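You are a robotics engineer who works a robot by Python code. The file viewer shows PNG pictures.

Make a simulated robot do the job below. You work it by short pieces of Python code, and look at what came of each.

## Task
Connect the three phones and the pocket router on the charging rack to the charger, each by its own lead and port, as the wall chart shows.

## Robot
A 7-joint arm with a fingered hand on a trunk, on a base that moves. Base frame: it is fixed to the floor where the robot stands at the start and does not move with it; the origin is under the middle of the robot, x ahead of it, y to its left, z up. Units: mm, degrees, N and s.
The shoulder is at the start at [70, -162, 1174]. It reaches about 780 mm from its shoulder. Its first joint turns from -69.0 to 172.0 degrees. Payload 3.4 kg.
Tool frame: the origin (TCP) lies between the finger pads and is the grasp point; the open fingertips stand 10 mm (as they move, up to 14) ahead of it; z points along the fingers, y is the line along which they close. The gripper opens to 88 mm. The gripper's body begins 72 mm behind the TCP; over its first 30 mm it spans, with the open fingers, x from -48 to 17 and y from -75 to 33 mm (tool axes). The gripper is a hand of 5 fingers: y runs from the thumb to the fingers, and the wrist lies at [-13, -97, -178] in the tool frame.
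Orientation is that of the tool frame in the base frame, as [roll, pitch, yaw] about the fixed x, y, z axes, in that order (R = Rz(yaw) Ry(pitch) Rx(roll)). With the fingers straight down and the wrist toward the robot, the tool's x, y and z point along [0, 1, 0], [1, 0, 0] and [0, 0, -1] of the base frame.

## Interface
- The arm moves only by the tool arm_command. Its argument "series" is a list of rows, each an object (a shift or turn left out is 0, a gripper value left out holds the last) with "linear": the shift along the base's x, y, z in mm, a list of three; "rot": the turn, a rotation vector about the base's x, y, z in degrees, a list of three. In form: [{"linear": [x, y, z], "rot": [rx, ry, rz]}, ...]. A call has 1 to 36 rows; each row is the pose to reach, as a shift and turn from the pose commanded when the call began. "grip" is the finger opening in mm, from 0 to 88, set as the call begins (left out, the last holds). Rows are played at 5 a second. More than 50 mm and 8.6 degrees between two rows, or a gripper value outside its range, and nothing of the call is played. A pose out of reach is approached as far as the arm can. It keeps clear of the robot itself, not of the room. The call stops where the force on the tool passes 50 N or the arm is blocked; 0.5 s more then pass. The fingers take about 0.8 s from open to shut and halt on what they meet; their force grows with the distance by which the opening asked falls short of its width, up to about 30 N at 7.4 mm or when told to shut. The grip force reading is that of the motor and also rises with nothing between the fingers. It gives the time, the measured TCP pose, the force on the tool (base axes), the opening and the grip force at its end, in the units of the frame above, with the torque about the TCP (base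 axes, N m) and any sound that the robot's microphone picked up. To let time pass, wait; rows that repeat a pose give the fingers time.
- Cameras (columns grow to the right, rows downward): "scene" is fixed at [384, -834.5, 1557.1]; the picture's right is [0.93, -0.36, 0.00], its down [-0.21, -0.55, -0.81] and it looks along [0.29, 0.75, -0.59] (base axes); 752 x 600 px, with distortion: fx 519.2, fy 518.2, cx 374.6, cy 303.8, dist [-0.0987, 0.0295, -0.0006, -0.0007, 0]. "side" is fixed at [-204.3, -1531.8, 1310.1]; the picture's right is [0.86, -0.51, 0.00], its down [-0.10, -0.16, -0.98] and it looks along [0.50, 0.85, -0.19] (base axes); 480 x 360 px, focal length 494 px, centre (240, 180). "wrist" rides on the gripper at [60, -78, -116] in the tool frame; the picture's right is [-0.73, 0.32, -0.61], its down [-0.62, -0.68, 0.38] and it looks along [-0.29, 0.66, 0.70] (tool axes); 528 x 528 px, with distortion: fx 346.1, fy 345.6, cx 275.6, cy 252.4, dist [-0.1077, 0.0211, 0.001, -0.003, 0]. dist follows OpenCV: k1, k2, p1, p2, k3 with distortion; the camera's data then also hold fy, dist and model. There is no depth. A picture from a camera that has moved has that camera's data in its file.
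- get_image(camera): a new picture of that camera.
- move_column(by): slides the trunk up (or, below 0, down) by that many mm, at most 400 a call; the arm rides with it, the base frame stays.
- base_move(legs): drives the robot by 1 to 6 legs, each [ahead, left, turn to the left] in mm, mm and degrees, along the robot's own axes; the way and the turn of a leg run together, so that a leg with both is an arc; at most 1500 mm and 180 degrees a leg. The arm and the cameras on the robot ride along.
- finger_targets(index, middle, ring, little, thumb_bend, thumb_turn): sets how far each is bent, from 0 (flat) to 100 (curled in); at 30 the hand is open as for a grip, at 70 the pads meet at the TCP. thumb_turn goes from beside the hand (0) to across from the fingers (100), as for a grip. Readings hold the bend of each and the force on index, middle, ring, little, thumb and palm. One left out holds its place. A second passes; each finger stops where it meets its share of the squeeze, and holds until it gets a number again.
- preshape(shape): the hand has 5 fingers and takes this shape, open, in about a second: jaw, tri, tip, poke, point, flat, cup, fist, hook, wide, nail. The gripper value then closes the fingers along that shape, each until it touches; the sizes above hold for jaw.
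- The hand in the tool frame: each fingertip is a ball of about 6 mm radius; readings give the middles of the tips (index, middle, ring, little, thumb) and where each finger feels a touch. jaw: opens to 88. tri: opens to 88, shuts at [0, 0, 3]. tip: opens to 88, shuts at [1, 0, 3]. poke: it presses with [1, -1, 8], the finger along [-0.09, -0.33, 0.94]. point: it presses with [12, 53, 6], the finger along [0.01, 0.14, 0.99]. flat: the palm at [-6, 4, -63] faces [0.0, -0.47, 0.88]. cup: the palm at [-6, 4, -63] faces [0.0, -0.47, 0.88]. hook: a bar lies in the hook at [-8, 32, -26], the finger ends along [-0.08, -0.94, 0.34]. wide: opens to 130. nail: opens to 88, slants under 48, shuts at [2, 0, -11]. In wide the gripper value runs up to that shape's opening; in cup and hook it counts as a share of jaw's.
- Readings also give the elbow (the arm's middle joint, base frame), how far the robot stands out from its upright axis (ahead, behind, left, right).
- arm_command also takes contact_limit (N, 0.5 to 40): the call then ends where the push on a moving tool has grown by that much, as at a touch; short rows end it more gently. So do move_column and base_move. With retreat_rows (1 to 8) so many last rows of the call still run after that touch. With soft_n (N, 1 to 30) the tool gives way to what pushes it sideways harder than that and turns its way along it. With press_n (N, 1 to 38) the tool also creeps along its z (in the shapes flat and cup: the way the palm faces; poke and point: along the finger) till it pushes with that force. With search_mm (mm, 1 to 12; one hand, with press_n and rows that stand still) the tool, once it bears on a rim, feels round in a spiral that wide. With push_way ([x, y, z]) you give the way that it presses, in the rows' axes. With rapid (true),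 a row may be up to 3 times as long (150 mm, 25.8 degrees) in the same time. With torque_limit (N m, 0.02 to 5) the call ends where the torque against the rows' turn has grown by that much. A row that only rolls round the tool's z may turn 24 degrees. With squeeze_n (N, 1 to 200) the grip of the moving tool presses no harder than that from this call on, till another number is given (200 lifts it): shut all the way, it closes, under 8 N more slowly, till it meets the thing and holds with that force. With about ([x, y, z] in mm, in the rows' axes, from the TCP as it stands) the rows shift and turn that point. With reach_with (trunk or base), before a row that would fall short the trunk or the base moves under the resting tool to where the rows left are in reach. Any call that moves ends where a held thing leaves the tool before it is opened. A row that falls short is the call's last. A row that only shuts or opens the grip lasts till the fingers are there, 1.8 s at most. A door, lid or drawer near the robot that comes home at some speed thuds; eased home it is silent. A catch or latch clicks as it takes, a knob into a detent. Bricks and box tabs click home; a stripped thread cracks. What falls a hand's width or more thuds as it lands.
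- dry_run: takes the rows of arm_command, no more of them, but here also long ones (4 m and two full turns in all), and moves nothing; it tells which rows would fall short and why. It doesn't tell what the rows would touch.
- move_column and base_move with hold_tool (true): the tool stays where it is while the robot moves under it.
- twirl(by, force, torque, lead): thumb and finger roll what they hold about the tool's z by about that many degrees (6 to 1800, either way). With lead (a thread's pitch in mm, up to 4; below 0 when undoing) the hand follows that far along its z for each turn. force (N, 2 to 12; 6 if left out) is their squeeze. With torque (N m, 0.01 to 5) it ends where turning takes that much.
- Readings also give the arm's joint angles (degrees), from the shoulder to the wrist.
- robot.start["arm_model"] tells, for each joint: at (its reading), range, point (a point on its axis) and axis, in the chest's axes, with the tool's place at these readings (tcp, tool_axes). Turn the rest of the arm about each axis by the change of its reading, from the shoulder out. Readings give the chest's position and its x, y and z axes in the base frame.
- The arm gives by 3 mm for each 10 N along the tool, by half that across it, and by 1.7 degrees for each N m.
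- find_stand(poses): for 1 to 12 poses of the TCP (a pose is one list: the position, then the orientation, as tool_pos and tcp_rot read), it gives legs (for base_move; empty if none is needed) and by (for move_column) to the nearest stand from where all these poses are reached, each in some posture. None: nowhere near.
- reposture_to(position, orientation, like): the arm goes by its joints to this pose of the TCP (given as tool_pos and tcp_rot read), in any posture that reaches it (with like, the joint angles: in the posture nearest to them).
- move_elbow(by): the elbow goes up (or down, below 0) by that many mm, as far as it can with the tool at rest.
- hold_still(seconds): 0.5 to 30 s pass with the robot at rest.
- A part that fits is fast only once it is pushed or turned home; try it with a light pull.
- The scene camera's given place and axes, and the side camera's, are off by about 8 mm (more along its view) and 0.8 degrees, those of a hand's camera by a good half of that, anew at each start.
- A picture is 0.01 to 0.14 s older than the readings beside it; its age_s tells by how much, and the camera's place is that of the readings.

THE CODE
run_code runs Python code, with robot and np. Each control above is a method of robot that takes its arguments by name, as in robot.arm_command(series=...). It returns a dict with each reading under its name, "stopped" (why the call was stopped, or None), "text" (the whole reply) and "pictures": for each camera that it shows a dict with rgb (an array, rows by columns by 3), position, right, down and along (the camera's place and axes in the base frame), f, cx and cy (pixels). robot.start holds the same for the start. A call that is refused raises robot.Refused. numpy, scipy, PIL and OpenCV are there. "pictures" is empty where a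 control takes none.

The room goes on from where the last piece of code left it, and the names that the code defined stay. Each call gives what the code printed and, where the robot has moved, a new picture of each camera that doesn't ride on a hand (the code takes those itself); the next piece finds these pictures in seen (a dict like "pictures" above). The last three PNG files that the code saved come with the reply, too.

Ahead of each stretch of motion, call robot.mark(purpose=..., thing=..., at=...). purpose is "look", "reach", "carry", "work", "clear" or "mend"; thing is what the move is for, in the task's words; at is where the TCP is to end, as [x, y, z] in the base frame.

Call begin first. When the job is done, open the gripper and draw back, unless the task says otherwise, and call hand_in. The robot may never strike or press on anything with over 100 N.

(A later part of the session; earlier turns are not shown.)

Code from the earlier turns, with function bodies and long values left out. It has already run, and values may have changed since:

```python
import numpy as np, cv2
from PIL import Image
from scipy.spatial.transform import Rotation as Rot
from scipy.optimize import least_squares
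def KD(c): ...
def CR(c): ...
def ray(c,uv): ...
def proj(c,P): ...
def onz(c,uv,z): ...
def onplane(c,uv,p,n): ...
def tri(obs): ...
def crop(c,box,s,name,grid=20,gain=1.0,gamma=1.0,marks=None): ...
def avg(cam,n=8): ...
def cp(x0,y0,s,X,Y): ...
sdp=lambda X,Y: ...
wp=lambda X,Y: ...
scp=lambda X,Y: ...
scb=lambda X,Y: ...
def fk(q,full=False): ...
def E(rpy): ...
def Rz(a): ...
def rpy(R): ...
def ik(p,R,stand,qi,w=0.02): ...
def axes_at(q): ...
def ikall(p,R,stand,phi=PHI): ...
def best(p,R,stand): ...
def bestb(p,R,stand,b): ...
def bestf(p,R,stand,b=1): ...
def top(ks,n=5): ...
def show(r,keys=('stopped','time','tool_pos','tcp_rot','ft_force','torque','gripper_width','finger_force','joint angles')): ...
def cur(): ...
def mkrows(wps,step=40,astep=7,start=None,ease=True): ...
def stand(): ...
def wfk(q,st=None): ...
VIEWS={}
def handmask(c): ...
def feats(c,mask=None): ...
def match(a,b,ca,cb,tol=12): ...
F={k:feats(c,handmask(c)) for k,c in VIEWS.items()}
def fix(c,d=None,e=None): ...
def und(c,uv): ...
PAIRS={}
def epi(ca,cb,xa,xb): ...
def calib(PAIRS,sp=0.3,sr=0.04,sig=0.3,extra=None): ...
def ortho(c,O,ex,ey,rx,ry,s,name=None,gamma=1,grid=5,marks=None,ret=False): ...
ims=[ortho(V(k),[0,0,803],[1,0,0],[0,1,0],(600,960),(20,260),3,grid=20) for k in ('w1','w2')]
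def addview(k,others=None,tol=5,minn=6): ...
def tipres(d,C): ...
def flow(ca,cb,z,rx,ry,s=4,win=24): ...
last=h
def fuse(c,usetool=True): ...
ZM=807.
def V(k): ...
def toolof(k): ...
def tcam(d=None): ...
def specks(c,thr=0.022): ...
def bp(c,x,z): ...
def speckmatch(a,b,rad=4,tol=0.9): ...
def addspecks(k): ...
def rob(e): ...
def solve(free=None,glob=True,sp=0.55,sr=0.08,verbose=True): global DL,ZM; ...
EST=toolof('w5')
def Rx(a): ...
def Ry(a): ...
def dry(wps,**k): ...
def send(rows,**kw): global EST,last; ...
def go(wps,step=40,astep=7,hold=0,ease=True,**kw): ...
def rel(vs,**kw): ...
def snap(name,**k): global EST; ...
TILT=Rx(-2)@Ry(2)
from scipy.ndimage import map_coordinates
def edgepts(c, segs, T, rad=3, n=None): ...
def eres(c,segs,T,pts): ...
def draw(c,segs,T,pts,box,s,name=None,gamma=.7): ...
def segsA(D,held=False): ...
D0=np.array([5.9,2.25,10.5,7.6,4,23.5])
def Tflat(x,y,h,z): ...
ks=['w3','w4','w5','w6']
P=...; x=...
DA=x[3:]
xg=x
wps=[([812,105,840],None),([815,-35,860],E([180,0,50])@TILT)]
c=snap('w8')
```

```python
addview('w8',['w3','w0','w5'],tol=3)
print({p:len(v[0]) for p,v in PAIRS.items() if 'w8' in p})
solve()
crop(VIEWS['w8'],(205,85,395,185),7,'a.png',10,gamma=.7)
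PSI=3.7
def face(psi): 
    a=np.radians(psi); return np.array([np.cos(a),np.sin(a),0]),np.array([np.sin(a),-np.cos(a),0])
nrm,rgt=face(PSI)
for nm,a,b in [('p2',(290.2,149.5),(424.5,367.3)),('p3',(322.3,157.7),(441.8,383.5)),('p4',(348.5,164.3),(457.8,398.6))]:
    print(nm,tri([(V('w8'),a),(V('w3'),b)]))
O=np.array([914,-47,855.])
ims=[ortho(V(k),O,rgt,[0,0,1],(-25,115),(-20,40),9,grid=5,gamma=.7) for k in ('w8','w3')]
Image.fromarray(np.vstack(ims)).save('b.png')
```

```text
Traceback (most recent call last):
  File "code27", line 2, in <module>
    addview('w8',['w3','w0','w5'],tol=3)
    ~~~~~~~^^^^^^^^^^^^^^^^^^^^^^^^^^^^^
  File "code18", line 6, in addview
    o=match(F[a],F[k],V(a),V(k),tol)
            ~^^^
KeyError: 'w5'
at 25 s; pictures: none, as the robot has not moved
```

```python
def addview(k,others,tol=3,minn=6):
    for a in [k]+list(others):
        if a not in F: F[a]=feats(VIEWS[a],handmask(VIEWS[a]))
    for a in others:
        o=[m for m in match(F[a],F[k],V(a),V(k),tol) if m[2][0]>895 or m[2][1]>170]
        if len(o)>=minn: PAIRS[a,k]=(und(VIEWS[a],[x[0] for x in o]),und(VIEWS[k],[x[1] for x in o]))
addview('w8',['w3','w0','w5'],tol=3)
print({p:len(v[0]) for p,v in PAIRS.items() if 'w8' in p})
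solve()
crop(VIEWS['w8'],(205,85,395,185),7,'a.png',10,gamma=.7)
PSI=3.7
def face(psi): 
    a=np.radians(psi); return np.array([np.cos(a),np.sin(a),0]),np.array([np.sin(a),-np.cos(a),0])
nrm,rgt=face(PSI)
for nm,a,b in [('p2',(290.2,149.5),(424.5,367.3)),('p3',(322.3,157.7),(441.8,383.5)),('p4',(348.5,164.3),(457.8,398.6))]:
    print(nm,tri([(V('w8'),a),(V('w3'),b)]))
O=np.array([914,-47,855.])
ims=[ortho(V(k),O,rgt,[0,0,1],(-25,115),(-20,40),9,grid=5,gamma=.7) for k in ('w8','w3')]
Image.fromarray(np.vstack(ims)).save('b.png')
```

```text
{('w3', 'w8'): 20, ('w0', 'w8'): 7}
DL,ZM [ -4.68   4.62   3.02  -0.24   0.03  -0.09 803.12] +- [0.22 0.26 0.79 0.06 0.06 0.09 0.78]
w0 [-0.1   0.08 -0.27  0.07  0.08  0.  ] +- [0.51 0.52 0.51] tool [ 245.63  119.88 1186.06] [-179.95   -0.18   90.08]
w1 [ 0.08 -0.08  0.09 -0.01 -0.05  0.03] +- [0.52 0.53 0.53] tool [ 267.     17.31 1416.47] [-179.92   -0.04 -174.79]
w2 [ 0.19 -0.23  0.4  -0.03  0.01  0.  ] +- [0.39 0.38 0.34] tool [663.81 244.2  996.41] [-169.91   -8.22  102.16]
w3 [ 0.8  -0.45  0.06  0.03 -0.01 -0.01] +- [0.27 0.25 0.26] tool [800.17 108.04 919.41] [179.95  -0.06  95.99]
w4 [-0.2   0.56 -0.39  0.02 -0.02  0.04] +- [0.23 0.22 0.22] tool [811.68 108.24 849.07] [-179.87   -0.03   94.24]
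w5 [-0.15  0.55 -0.38 -0.03 -0.01  0.01] +- [0.24 0.22 0.22] tool [811.78 108.34 849.42] [-179.87   -0.05   94.27]
w6 [-0.05 -0.36 -0.57  0.01  0.    0.06] +- [0.24 0.23 0.24] tool [814.17 110.88 813.09] [178.16  -1.73  94.32]
w7 [-0.23 -0.15  0.36  0.02 -0.02 -0.06] +- [0.24 0.23 0.25] tool [812.43 109.53 812.66] [178.09  -1.78  94.33]
w8 [-0.35  0.09  0.75 -0.06  0.01 -0.07] +- [0.38 0.37 0.29] tool [813.21 -34.73 860.18] [177.63  -2.15  50.2 ]
p2 (array([917.49, -81.89, 853.88]), [0.2, 0.2])
p3 (array([ 948.33, -150.25,  829.57]), [0.1, 0.1])
p4 (array([ 910.69, -126.77,  863.25]), [0.0, 0.0])
at 25 s; pictures: a.png, b.png
```

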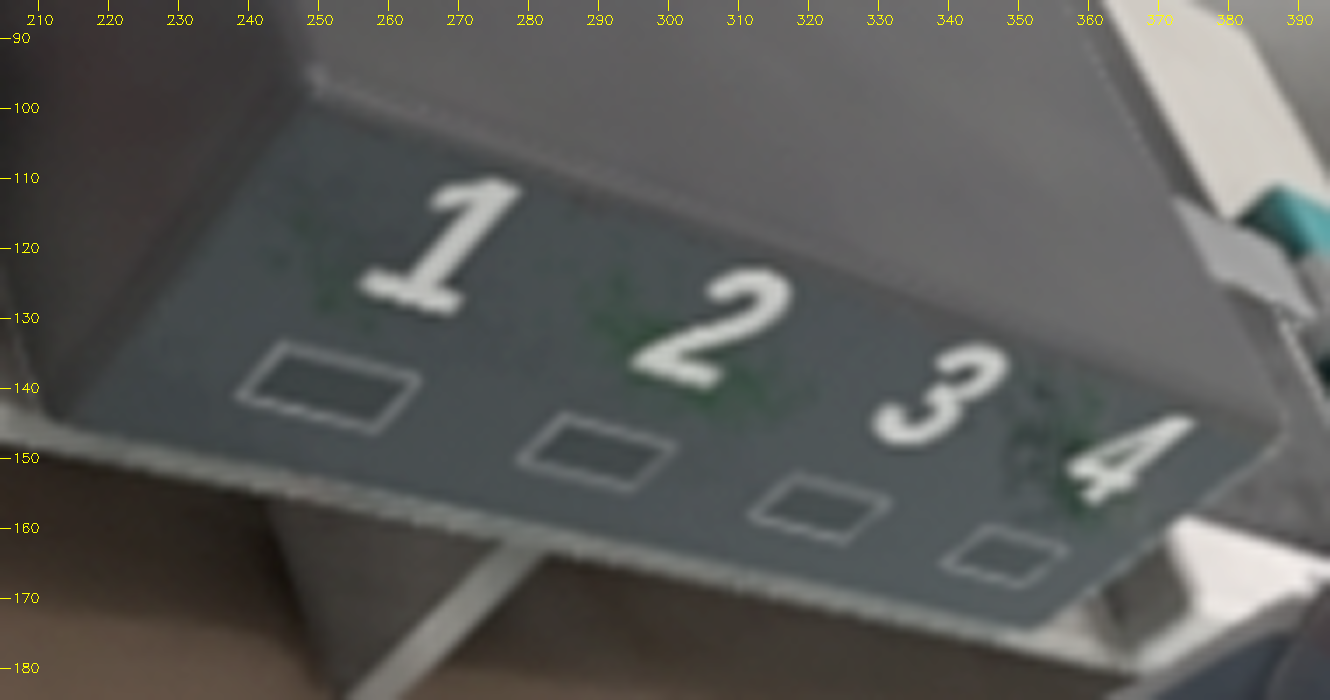

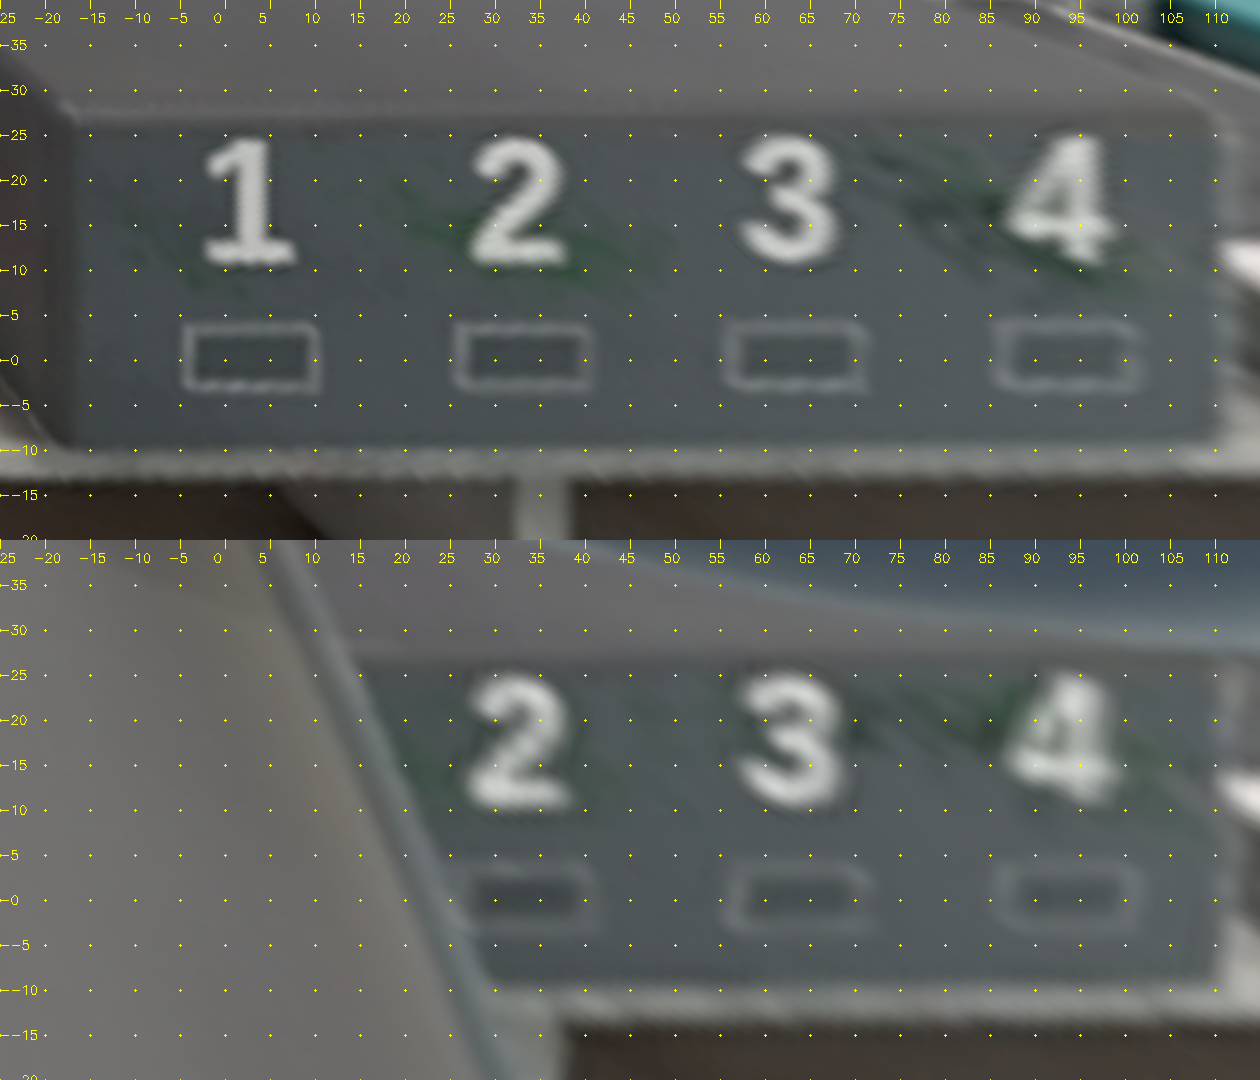

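```python
def tview(k):
    c=tcam(); c['rgb']=VIEWS[k]['rgb']; return c
def Tx(x): return np.array(x[:3]),Rot.from_euler('xyz',x[3:6],degrees=True).as_matrix()
def inhand(k,segs,x0,sig=(2,1,1,4,4,4),ctr=-13,name='a.png',box=(215,255,315,340),prior=None,rads=(4,2.5,1.5),tip=None):
    c=tview(k); x=np.array(x0,float); pr=np.array(prior if prior is not None else x0,float); Tp=Tx(pr)
    cpt=lambda T:T[0]+T[1]@[ctr,0,0]
    for rad in rads:
        P=edgepts(c,segs,Tx(x),rad)
        f=lambda x:np.r_[rob(eres(c,segs,Tx(x),P)/.35),(cpt(Tx(x))-cpt(Tp))/sig[:3],(x[3:]-pr[3:])/sig[3:]]
        r=least_squares(f,x); x=r.x
    sd=np.sqrt(np.diag(np.linalg.inv(r.jac.T@r.jac)))
    print(k,'in hand',x,'+-',sd,'res',round(np.median(abs(r.fun[:-6]))*.35,2),'centre',cpt(Tx(x)),'tip',Tx(x)[0]+Tx(x)[1]@[tip or 9.3,0,0])
    if name: draw(c,segs,Tx(x),P,box,10,name)
    return x
# pose on the mat before closing, in the tool frame of w7
T7=toolof('w7'); Tp=Tflat(*xg[:3],ZM+DA[4]); x7=np.r_[T7[1].T@(Tp[0]-T7[0]),rpy(T7[1].T@Tp[1])]; print(x7)
xa=inhand('w7',segsA(DA,True),x7+[0,1,0,0,0,4],prior=x7,name='b.png')
xa=inhand('w8',segsA(DA,True),xa,prior=x7)
```

```text
[13.42 -0.17  5.42  1.91 -1.77 -0.22]
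w7 in hand [13.46  1.06  5.08  1.74 -1.76  5.22] +- [0.24 0.4  0.56 0.72 1.01 0.69] res 0.11 centre [ 0.52 -0.12  4.68] tip [22.71  1.91  5.37]
w8 in hand [14.42 -0.2   4.83  2.98 -1.95  1.24] +- [0.25 0.4  0.58 0.77 1.34 0.92] res 0.18 centre [ 1.43 -0.48  4.39] tip [23.71 -0.    5.15]
at 25 s; pictures: b.png, a.png
```

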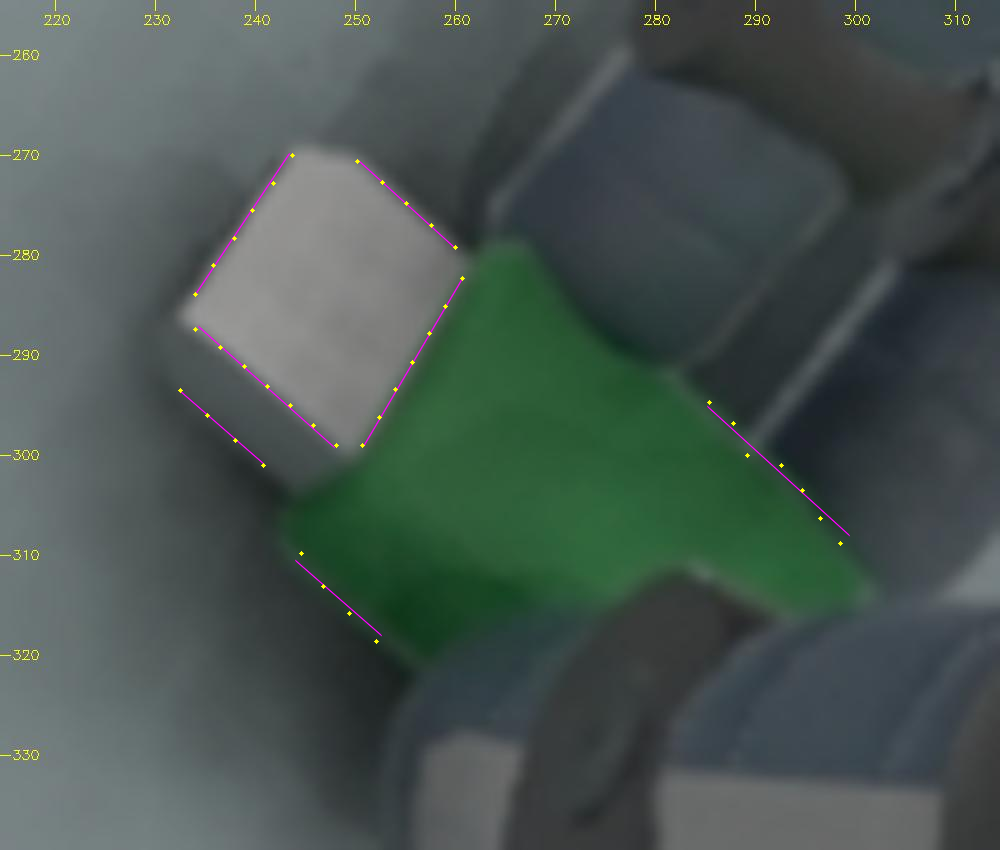

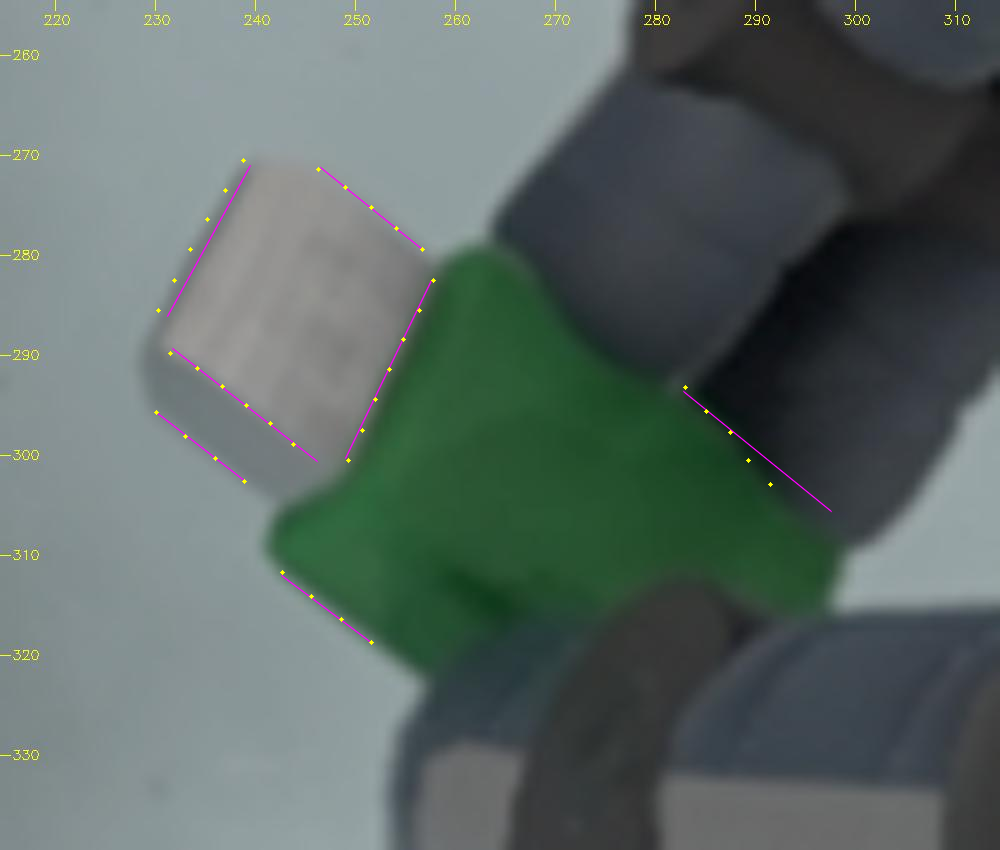

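```python
def aim(port,x,off,L=9.3,psi=None,extra=None):
    psi=PSI if psi is None else psi
    n,_=face(psi); ph,Rh=Tx(x); R=E([180,0,psi])@(extra if extra is not None else np.eye(3))@Rh.T
    return np.array(port)-off*n-R@(ph+Rh@[L,0,0]),R
P1=O+3*rgt+[0,0,.3]
p,R=aim(P1,xa,52); print(p,rpy(R))
go([(p,R)],step=20,astep=7)
print(last['finger forces'],last['fingertips'])
c=snap('w9'); crop(c,(0,0,528,528),2,'b.png',50,gamma=.8)
xa=inhand('w9',segsA(DA,True),xa,prior=x7)
```

```text
[838.5  -55.18 859.66] [176.97  -1.88   5.04]
stopped: None | time: 26.9 | tool_pos: [840.1, -55.8, 858.3] | tcp_rot: [177.0, -1.8, 4.8] | ft_force: [0.4, 0.4, -0.9] | torque: [0.04, 0.01, 0.01] | gripper_width: 9.2 | finger_force: 17.9 | joint angles: [36.0, 67.1, -109.3, 76.9, -89.8, 57.6, 12.5]
    touch : [[7.8, 8.1, 2.9], [-8.0, 6.4, 2.8], None, None, [-0.7, -8.2, 3.3]]
[8.7, 8.7, 0.0, 0.1, 17.4, 0.0] [[8.3, 11.1, 2.2], [-9.7, 10.5, 3.5], [-21.2, -3.4, -55.2], [-31.5, -5.0, -58.4], [0.9, -12.2, 2.7]]
speck links {'w3': 6, 'w4': 12, 'w5': 13, 'w6': 13, 'w7': 11, 'w8': 39}
w9 [-0.21 -1.84 -0.39 -0.02 -0.02 -0.04] +- [0.16 0.12 0.16] tool [839.73 -54.22 859.82] [177.04  -1.81   4.92]
w9 in hand [13.36  0.93  6.01  2.11 -0.68  2.73] +- [0.26 0.4  0.57 0.75 1.13 0.8 ] res 0.13 centre [0.38 0.31 5.86] tip [22.65  1.37  6.13]
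at 27 s; pictures: scene, side, b.png, a.png
```

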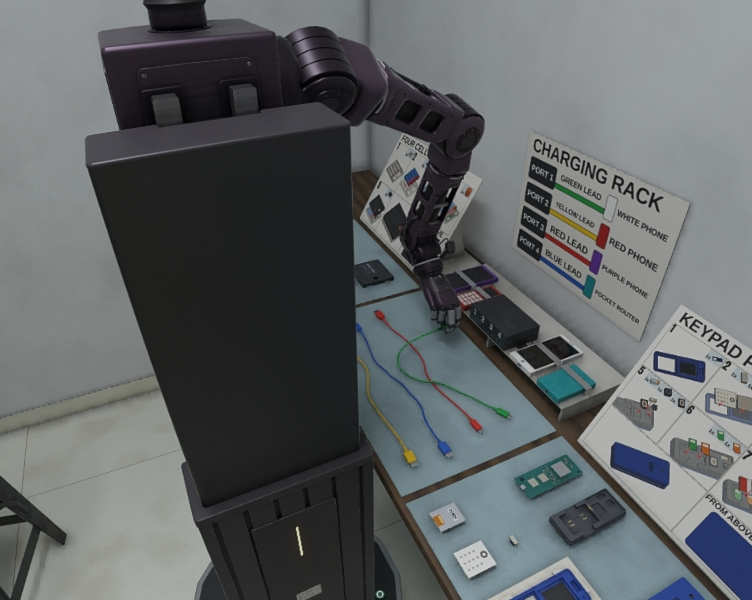

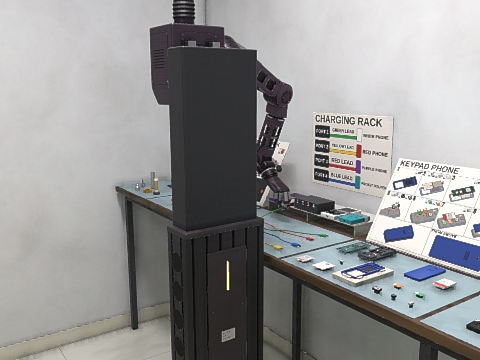

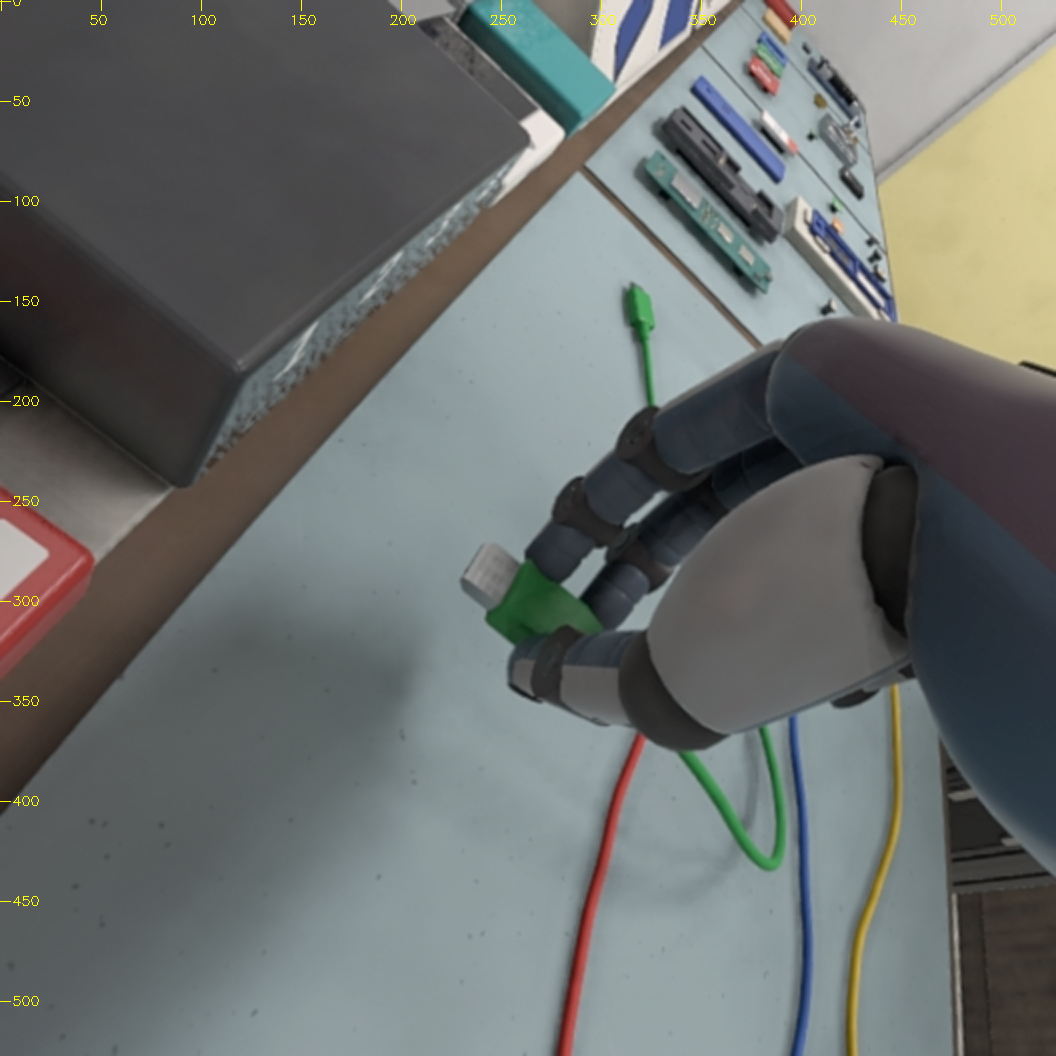

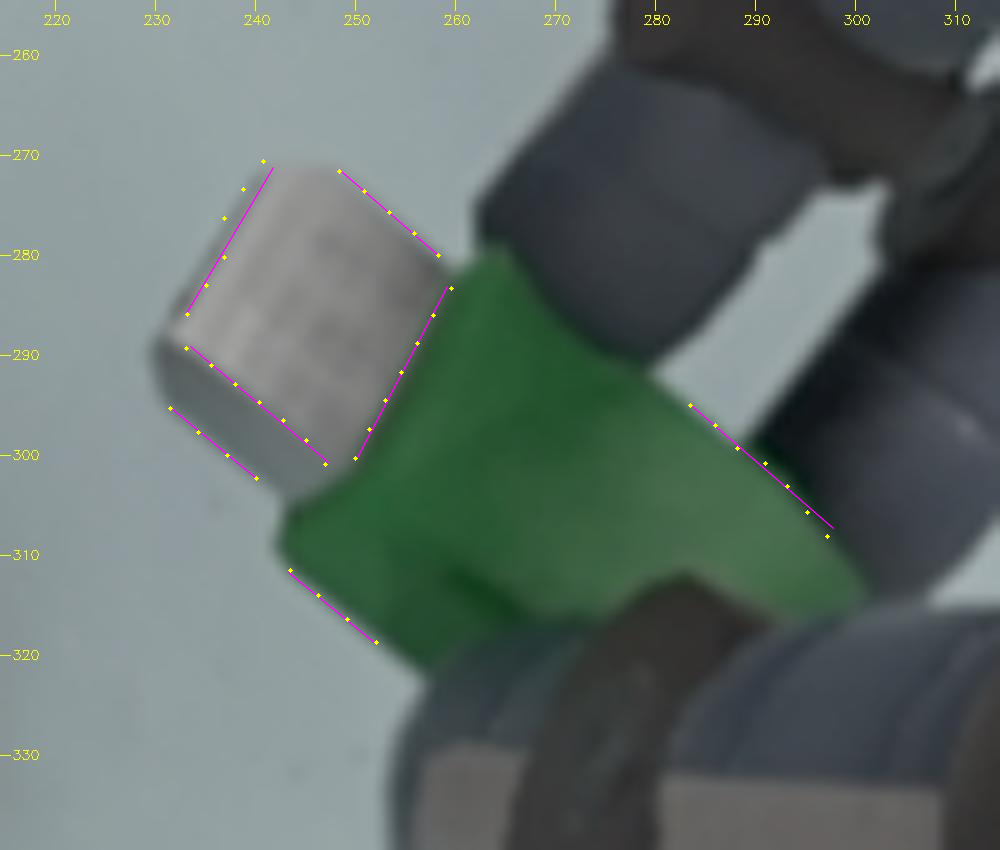

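```python
solve(verbose=True)
ims=[ortho(V(k),O,rgt,[0,0,1],(-25,115),(-20,35),9,grid=5,gamma=.7) for k in ('w8','w9')]
Image.fromarray(np.vstack(ims)).save('b.png')
ims=[ortho(V(k),O+[0,0,28],rgt,nrm,(-70,115),(-30,30),7,grid=5,gamma=.7) for k in ('w8','w9')]
Image.fromarray(np.vstack(ims)).save('a.png')
```

```text
DL,ZM [ -4.69   4.6    3.49  -0.24   0.02  -0.12 803.14] +- [0.21 0.24 0.61 0.06 0.05 0.07 0.58]
w0 [-0.06  0.07 -0.28  0.06  0.07  0.01] +- [0.51 0.52 0.51] tool [ 245.69  119.86 1186.07] [-179.96   -0.17   90.08]
w1 [ 0.11 -0.11  0.07 -0.02 -0.05  0.01] +- [0.52 0.52 0.53] tool [ 267.06   17.24 1416.43] [-179.91   -0.04 -174.81]
w2 [ 0.29 -0.32  0.41 -0.03  0.01  0.02] +- [0.39 0.38 0.32] tool [663.9  244.13 996.42] [-169.91   -8.22  102.18]
w3 [ 0.78 -0.3  -0.03  0.03 -0.02  0.01] +- [0.26 0.23 0.25] tool [800.18 108.21 919.34] [179.94  -0.06  96.  ]
w4 [-0.22  0.71 -0.32  0.02 -0.02  0.05] +- [0.23 0.21 0.21] tool [811.67 108.41 849.13] [-179.87   -0.03   94.25]
w5 [-0.17  0.69 -0.31 -0.02 -0.02  0.02] +- [0.23 0.22 0.21] tool [811.77 108.51 849.48] [-179.87   -0.05   94.28]
w6 [-0.1  -0.22 -0.45  0.02 -0.    0.07] +- [0.23 0.22 0.22] tool [814.14 111.05 813.21] [178.15  -1.73  94.33]
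w7 [-0.28 -0.01  0.48  0.02 -0.03 -0.05] +- [0.24 0.22 0.22] tool [812.4  109.7  812.79] [178.09  -1.78  94.34]
w8 [-0.26  0.62  0.81 -0.05  0.01 -0.07] +- [0.29 0.31 0.25] tool [813.31 -34.17 860.22] [177.64  -2.15  50.21]
w9 [-0.08 -1.13 -0.35 -0.02 -0.03 -0.03] +- [0.45 0.35 0.29] tool [839.89 -53.52 859.86] [177.03  -1.82   4.93]
at 27 s; pictures: b.png, a.png
```

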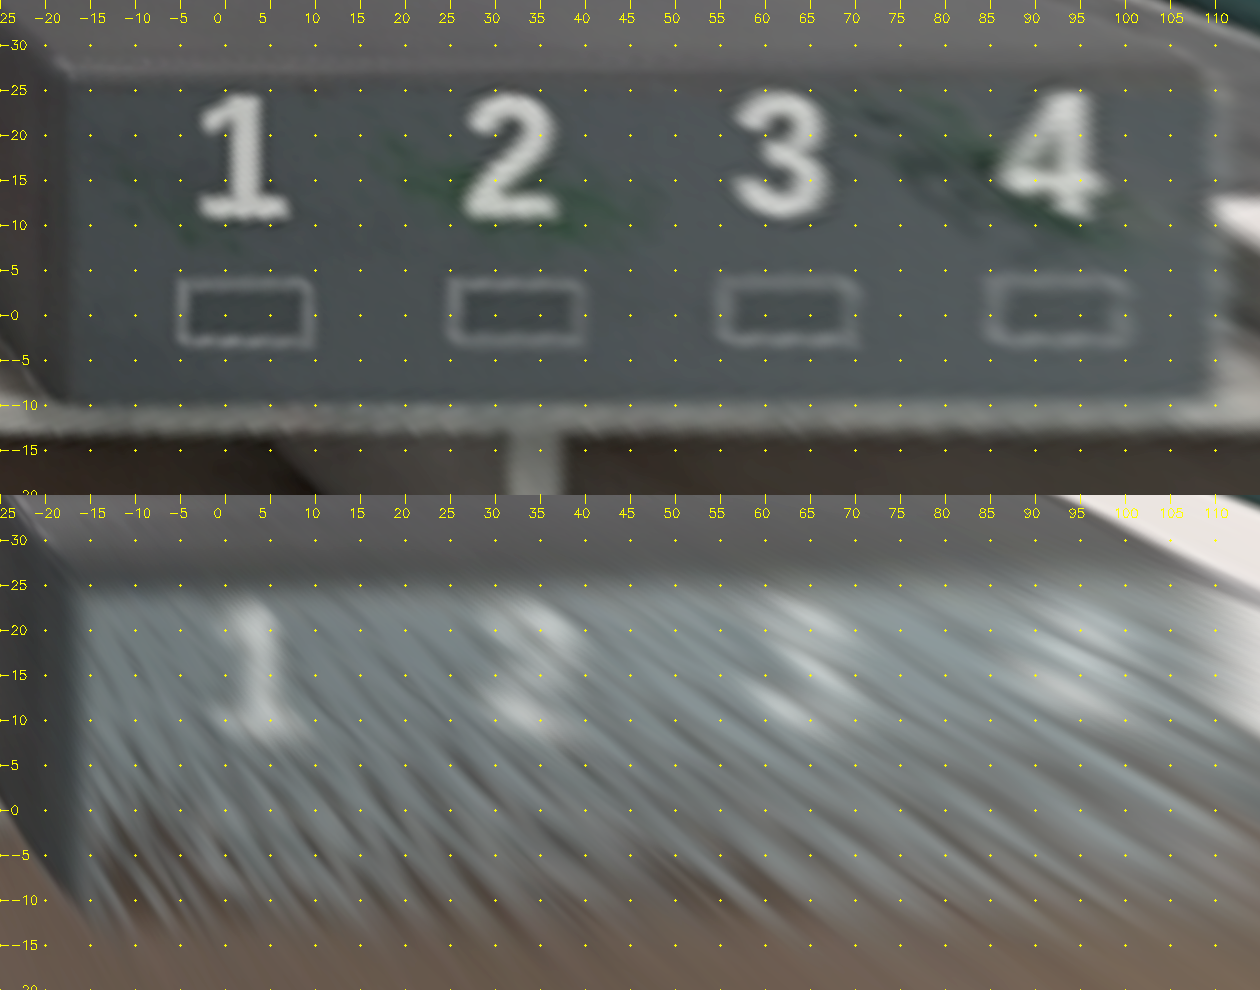

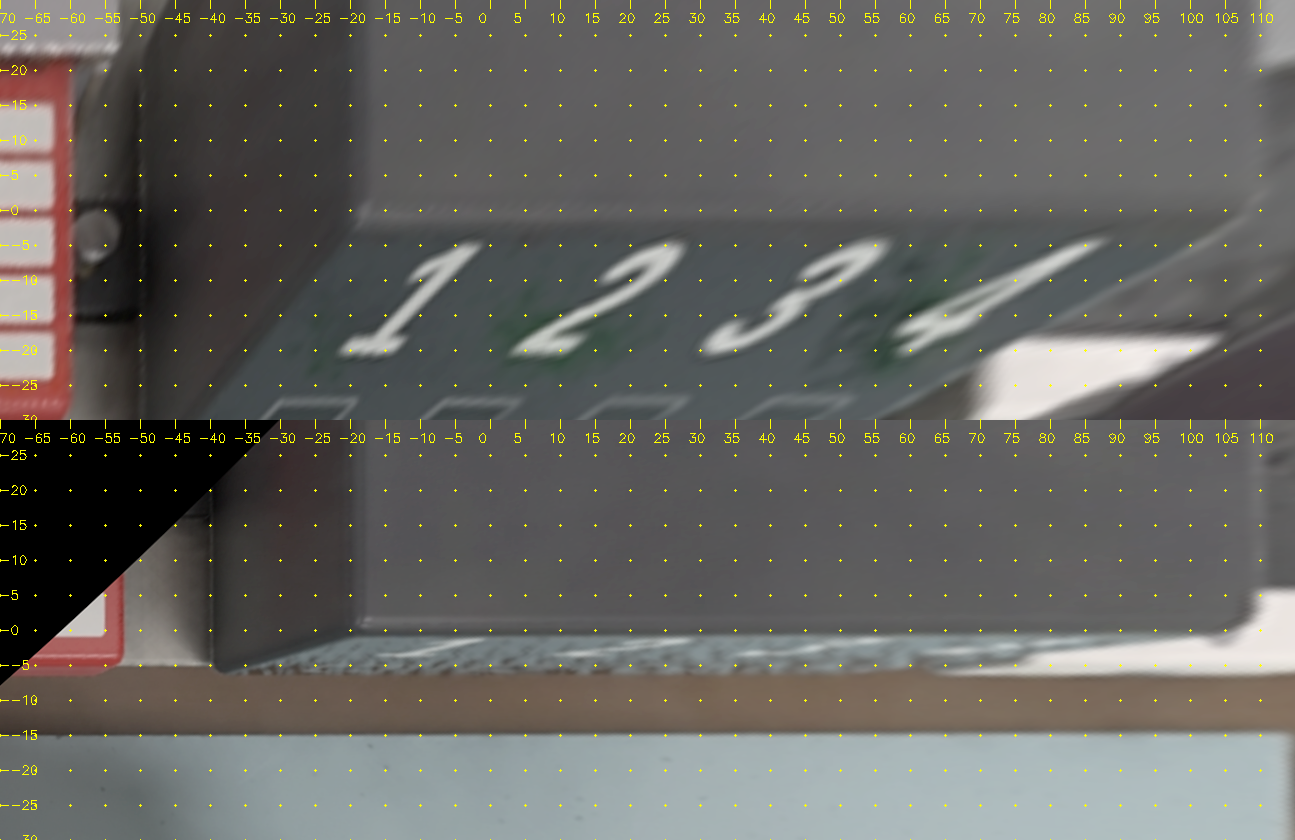

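```python
O=O-0.3*nrm; P1=O+2.05*rgt+[0,0,.6]; print(P1)
pri=np.array([13.8,0,5.4,2,-1.8,1.5]); SG=(2,.3,.5,3,2,4)
xa=inhand('w9',segsA(DA,True),xa,sig=SG,prior=pri,name=None)
p,R=aim(P1,xa,4); print(p,rpy(R))
go([(p,R)],step=14)
c=snap('w10'); crop(c,(0,0,528,528),2,'b.png',50,gamma=.8)
xa=inhand('w10',segsA(DA,True),xa,sig=SG,prior=pri)
def tiperr(port,x,L=9.3,T=None):
    T=T or EST; ph,Rh=Tx(x); t=T[0]+T[1]@(ph+Rh@[L,0,0])-port; Rp=E([180,0,PSI]).T@T[1]@Rh
    print('tip: ahead %.2f right %.2f up %.2f'%(t@nrm,t@rgt,t[2]),'plug rpy vs port',rpy(Rp)); return np.array([t@nrm,t@rgt,t[2]])
tiperr(P1,xa)
```

```text
[913.83 -49.07 855.6 ]
w9 in hand [13.64  0.57  5.39  2.82 -1.38  2.99] +- [0.19 0.26 0.37 0.68 1.03 0.74] res 0.2 centre [ 0.66 -0.11  5.07] tip [22.92  1.05  5.61]
[886.81 -50.71 860.66] [177.11  -1.23   6.76]
stopped: None | time: 28.4 | tool_pos: [887.7, -52.2, 859.9] | tcp_rot: [177.1, -1.6, 6.5] | ft_force: [-0.1, -0.6, -0.2] | torque: [-0.02, -0.01, -0.01] | gripper_width: 10.1 | finger_force: 18.2 | joint angles: [34.0, 67.1, -107.7, 66.7, -85.0, 57.6, -0.3]
    touch : [[7.2, 7.3, 3.5], [-8.5, 7.4, 3.4], None, None, [-0.7, -7.4, 2.1]]
speck links {'w4': 6, 'w5': 6, 'w6': 9, 'w7': 6, 'w8': 24, 'w9': 12}
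w10 [-0.22  0.04  0.51  0.03  0.04  0.03] +- [0.13 0.17 0.24] tool [887.83 -50.91 860.14] [177.15  -1.57   6.53]
w10 in hand [12.92  0.68  5.35  4.27 -2.64  3.53] +- [0.19 0.26 0.37 0.75 1.06 0.75] res 0.15 centre [-0.04 -0.12  4.75] tip [22.19  1.25  5.78]
tip: ahead -3.68 right 0.59 up -0.56 plug rpy vs port [ 1.52 -0.89  0.82]
at 28 s; pictures: scene, side, b.png, a.png
```

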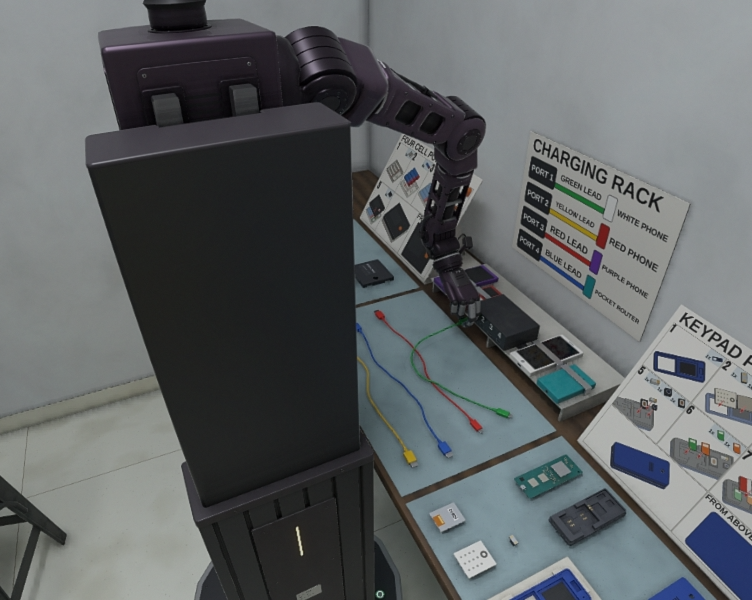

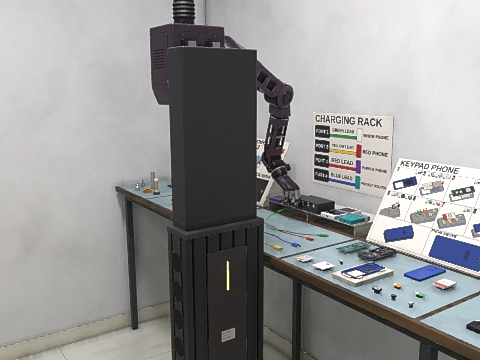

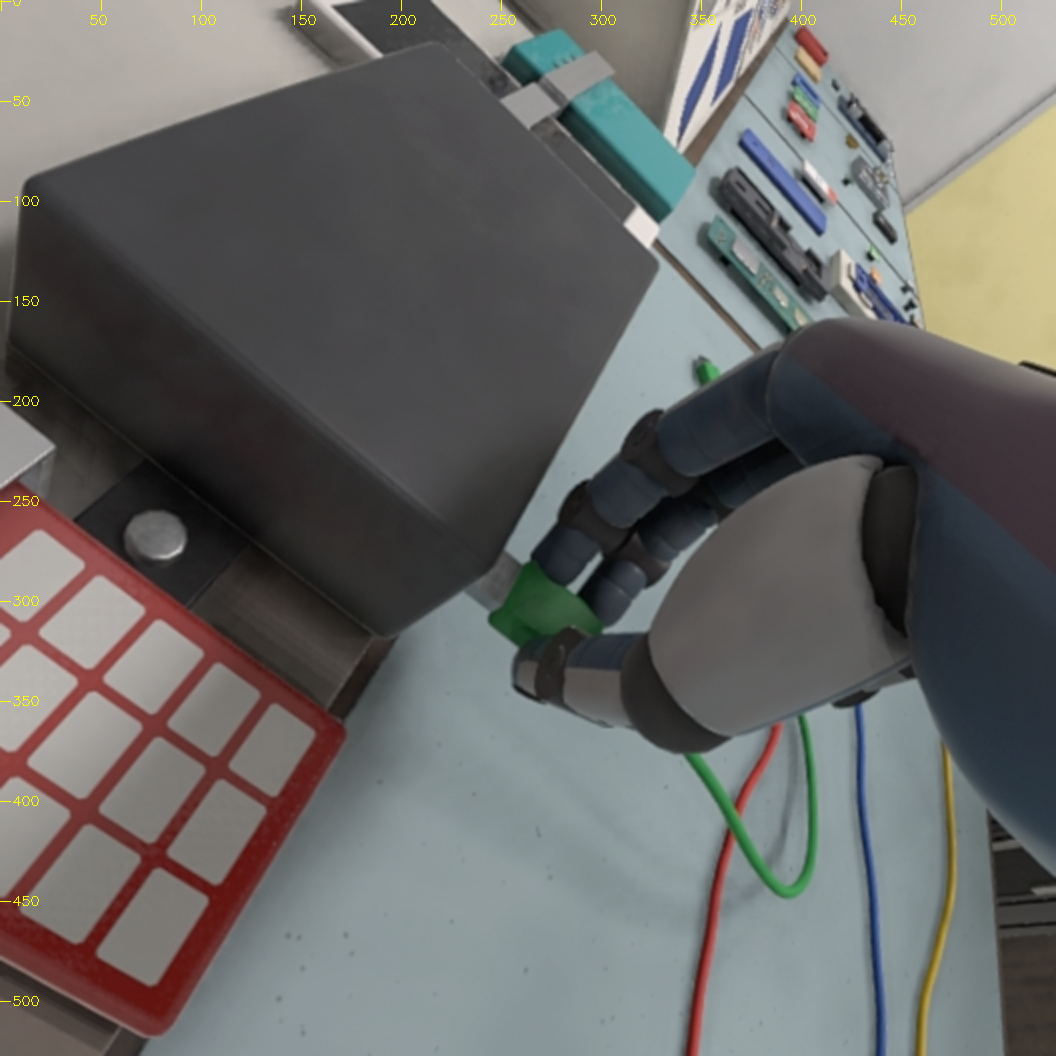

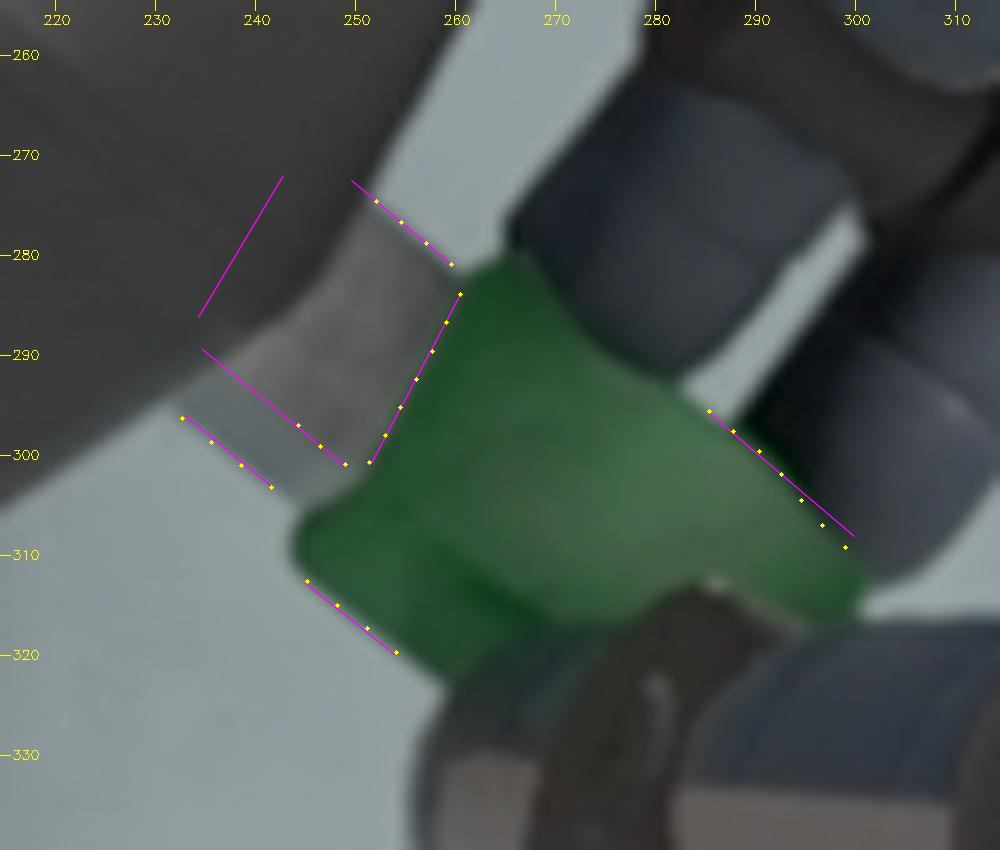

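```python
robot.mark(purpose='work',thing='green lead, charger plug into port 1',at=[900.5,-49.5,860.7])
def push(cor,dists,lim,**kw):
    return rel([cor[0]*rgt+np.array([0,0,cor[1]])+d*nrm for d in dists],contact_limit=lim,**kw)
push((-.55,.5),np.arange(1.5,13.6,1.5),6)
print(last['finger forces'],last['fingertips'])
c=snap('w11'); crop(c,(190,200,380,380),5,'a.png',10,gamma=.7); tiperr(P1,xa)
```

```text
stopped: stopped in row 9: the force on the tool changed by as much as was asked; the commanded pose now lies on the row's line, as far along as the tool got | time: 30.7 | tool_pos: [894.8, -50.5, 859.0] | tcp_rot: [177.1, -1.3, 6.4] | ft_force: [-2.9, -1.0, 0.7] | torque: [-0.01, -0.02, 0.0] | gripper_width: 10.4 | finger_force: 18.4 | joint angles: [33.3, 66.8, -107.1, 64.1, -83.4, 57.9, -3.1]
    touch : [[6.7, 8.2, 2.7], [-7.9, 7.8, 3.0], None, None, [-2.4, -8.5, 1.5]]
    stopped in row 9 : the force on the tool changed by as much as was asked; the commanded pose now lies on the row's line, as far along as the tool got
[8.4, 9.5, 0.1, 0.1, 17.3, 0.0] [[5.3, 11.0, 2.9], [-8.1, 11.9, 3.6], [-21.2, -3.4, -55.2], [-31.5, -5.0, -58.4], [-1.8, -12.0, 2.4]]
speck links {'w4': 6, 'w5': 6, 'w6': 7, 'w7': 6, 'w8': 23, 'w9': 13, 'w10': 30}
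w11 [ 0.25 -0.57  0.51  0.05  0.03  0.05] +- [0.09 0.14 0.19] tool [895.34 -50.   859.82] [177.07  -1.3    6.42]
tip: ahead 3.85 right 0.22 up -0.98 plug rpy vs port [ 1.43 -1.16  0.93]
at 31 s; pictures: scene, side, a.png
```

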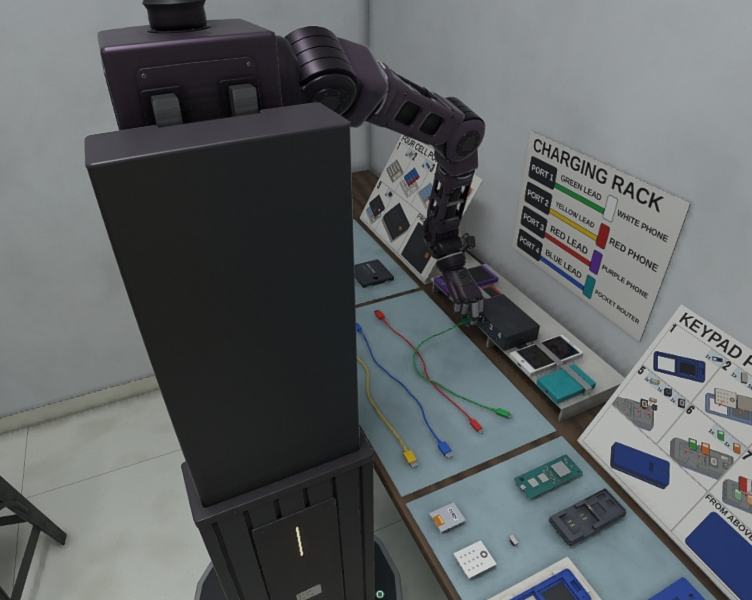

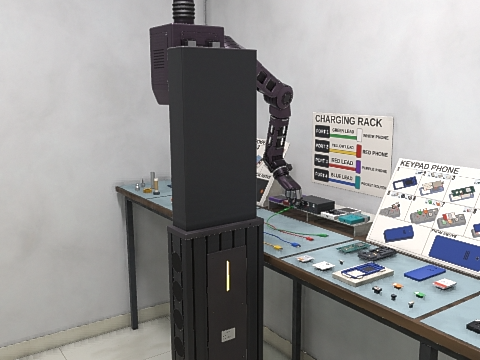

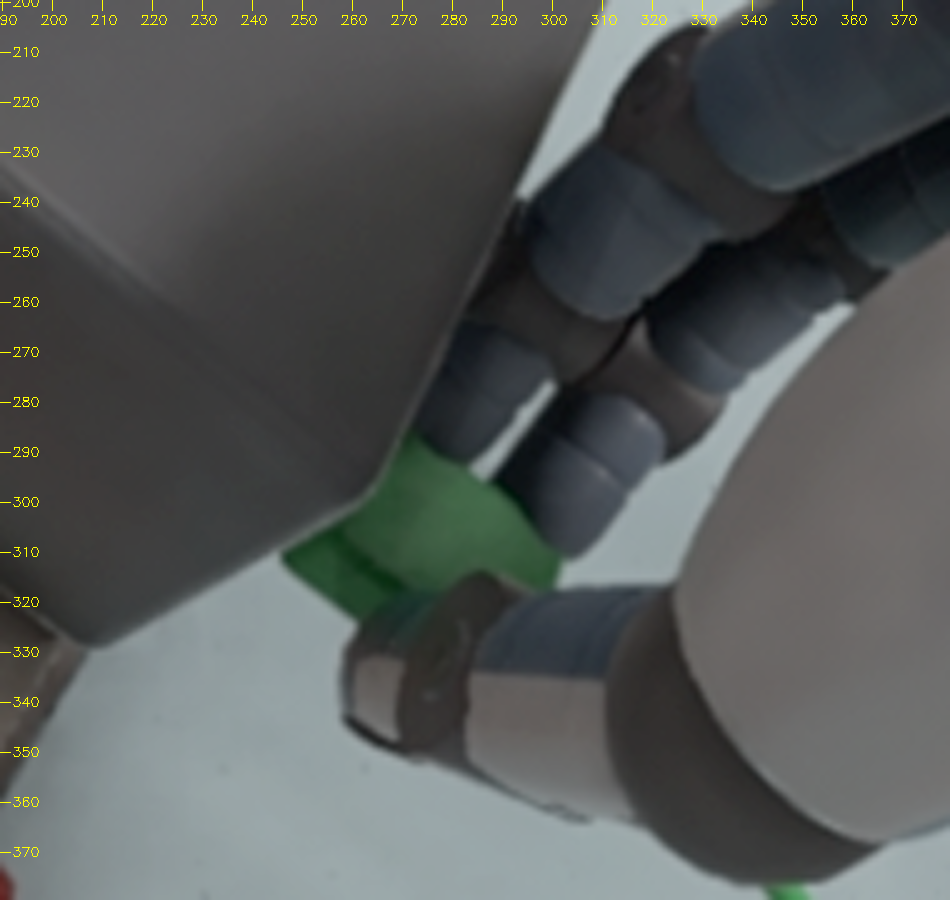

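```python
push((-.2,.6),np.arange(1.5,10.6,1.5),10)
print(last['finger forces'],last['fingertips'])
c=snap('w12'); crop(c,(190,200,380,380),5,'a.png',10,gamma=.7); tiperr(P1,xa)
```

```text
stopped: stopped in row 7: the force on the tool changed by as much as was asked; the commanded pose now lies on the row's line, as far along as the tool got | time: 32.6 | tool_pos: [896.4, -50.4, 859.7] | tcp_rot: [177.1, -0.9, 6.3] | ft_force: [-5.3, -2.2, 1.1] | torque: [0.01, -0.02, 0.02] | gripper_width: 10.2 | finger_force: 17.8 | joint angles: [33.0, 66.6, -106.6, 63.0, -82.6, 58.2, -4.6]
    touch : [[7.1, 7.6, 3.1], [-8.2, 7.6, 3.5], None, None, [-0.7, -8.9, 2.0]]
    stopped in row 7 : the force on the tool changed by as much as was asked; the commanded pose now lies on the row's line, as far along as the tool got
[9.2, 9.2, 0.1, 0.1, 17.1, 0.0] [[6.5, 11.2, 3.0], [-8.1, 11.9, 3.6], [-21.2, -3.4, -55.2], [-31.5, -5.0, -58.4], [-1.0, -12.3, 2.5]]
speck links {'w4': 6, 'w5': 6, 'w6': 7, 'w7': 6, 'w8': 24, 'w9': 14, 'w10': 26, 'w11': 33}
w12 [ 0.42  0.02 -0.17  0.   -0.05 -0.03] +- [0.09 0.15 0.18] tool [896.8  -49.93 860.56] [177.01  -0.96   6.34]
tip: ahead 5.27 right 0.28 up -0.37 plug rpy vs port [ 1.35 -1.5   1.01]
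at 33 s; pictures: scene, side, a.png
```

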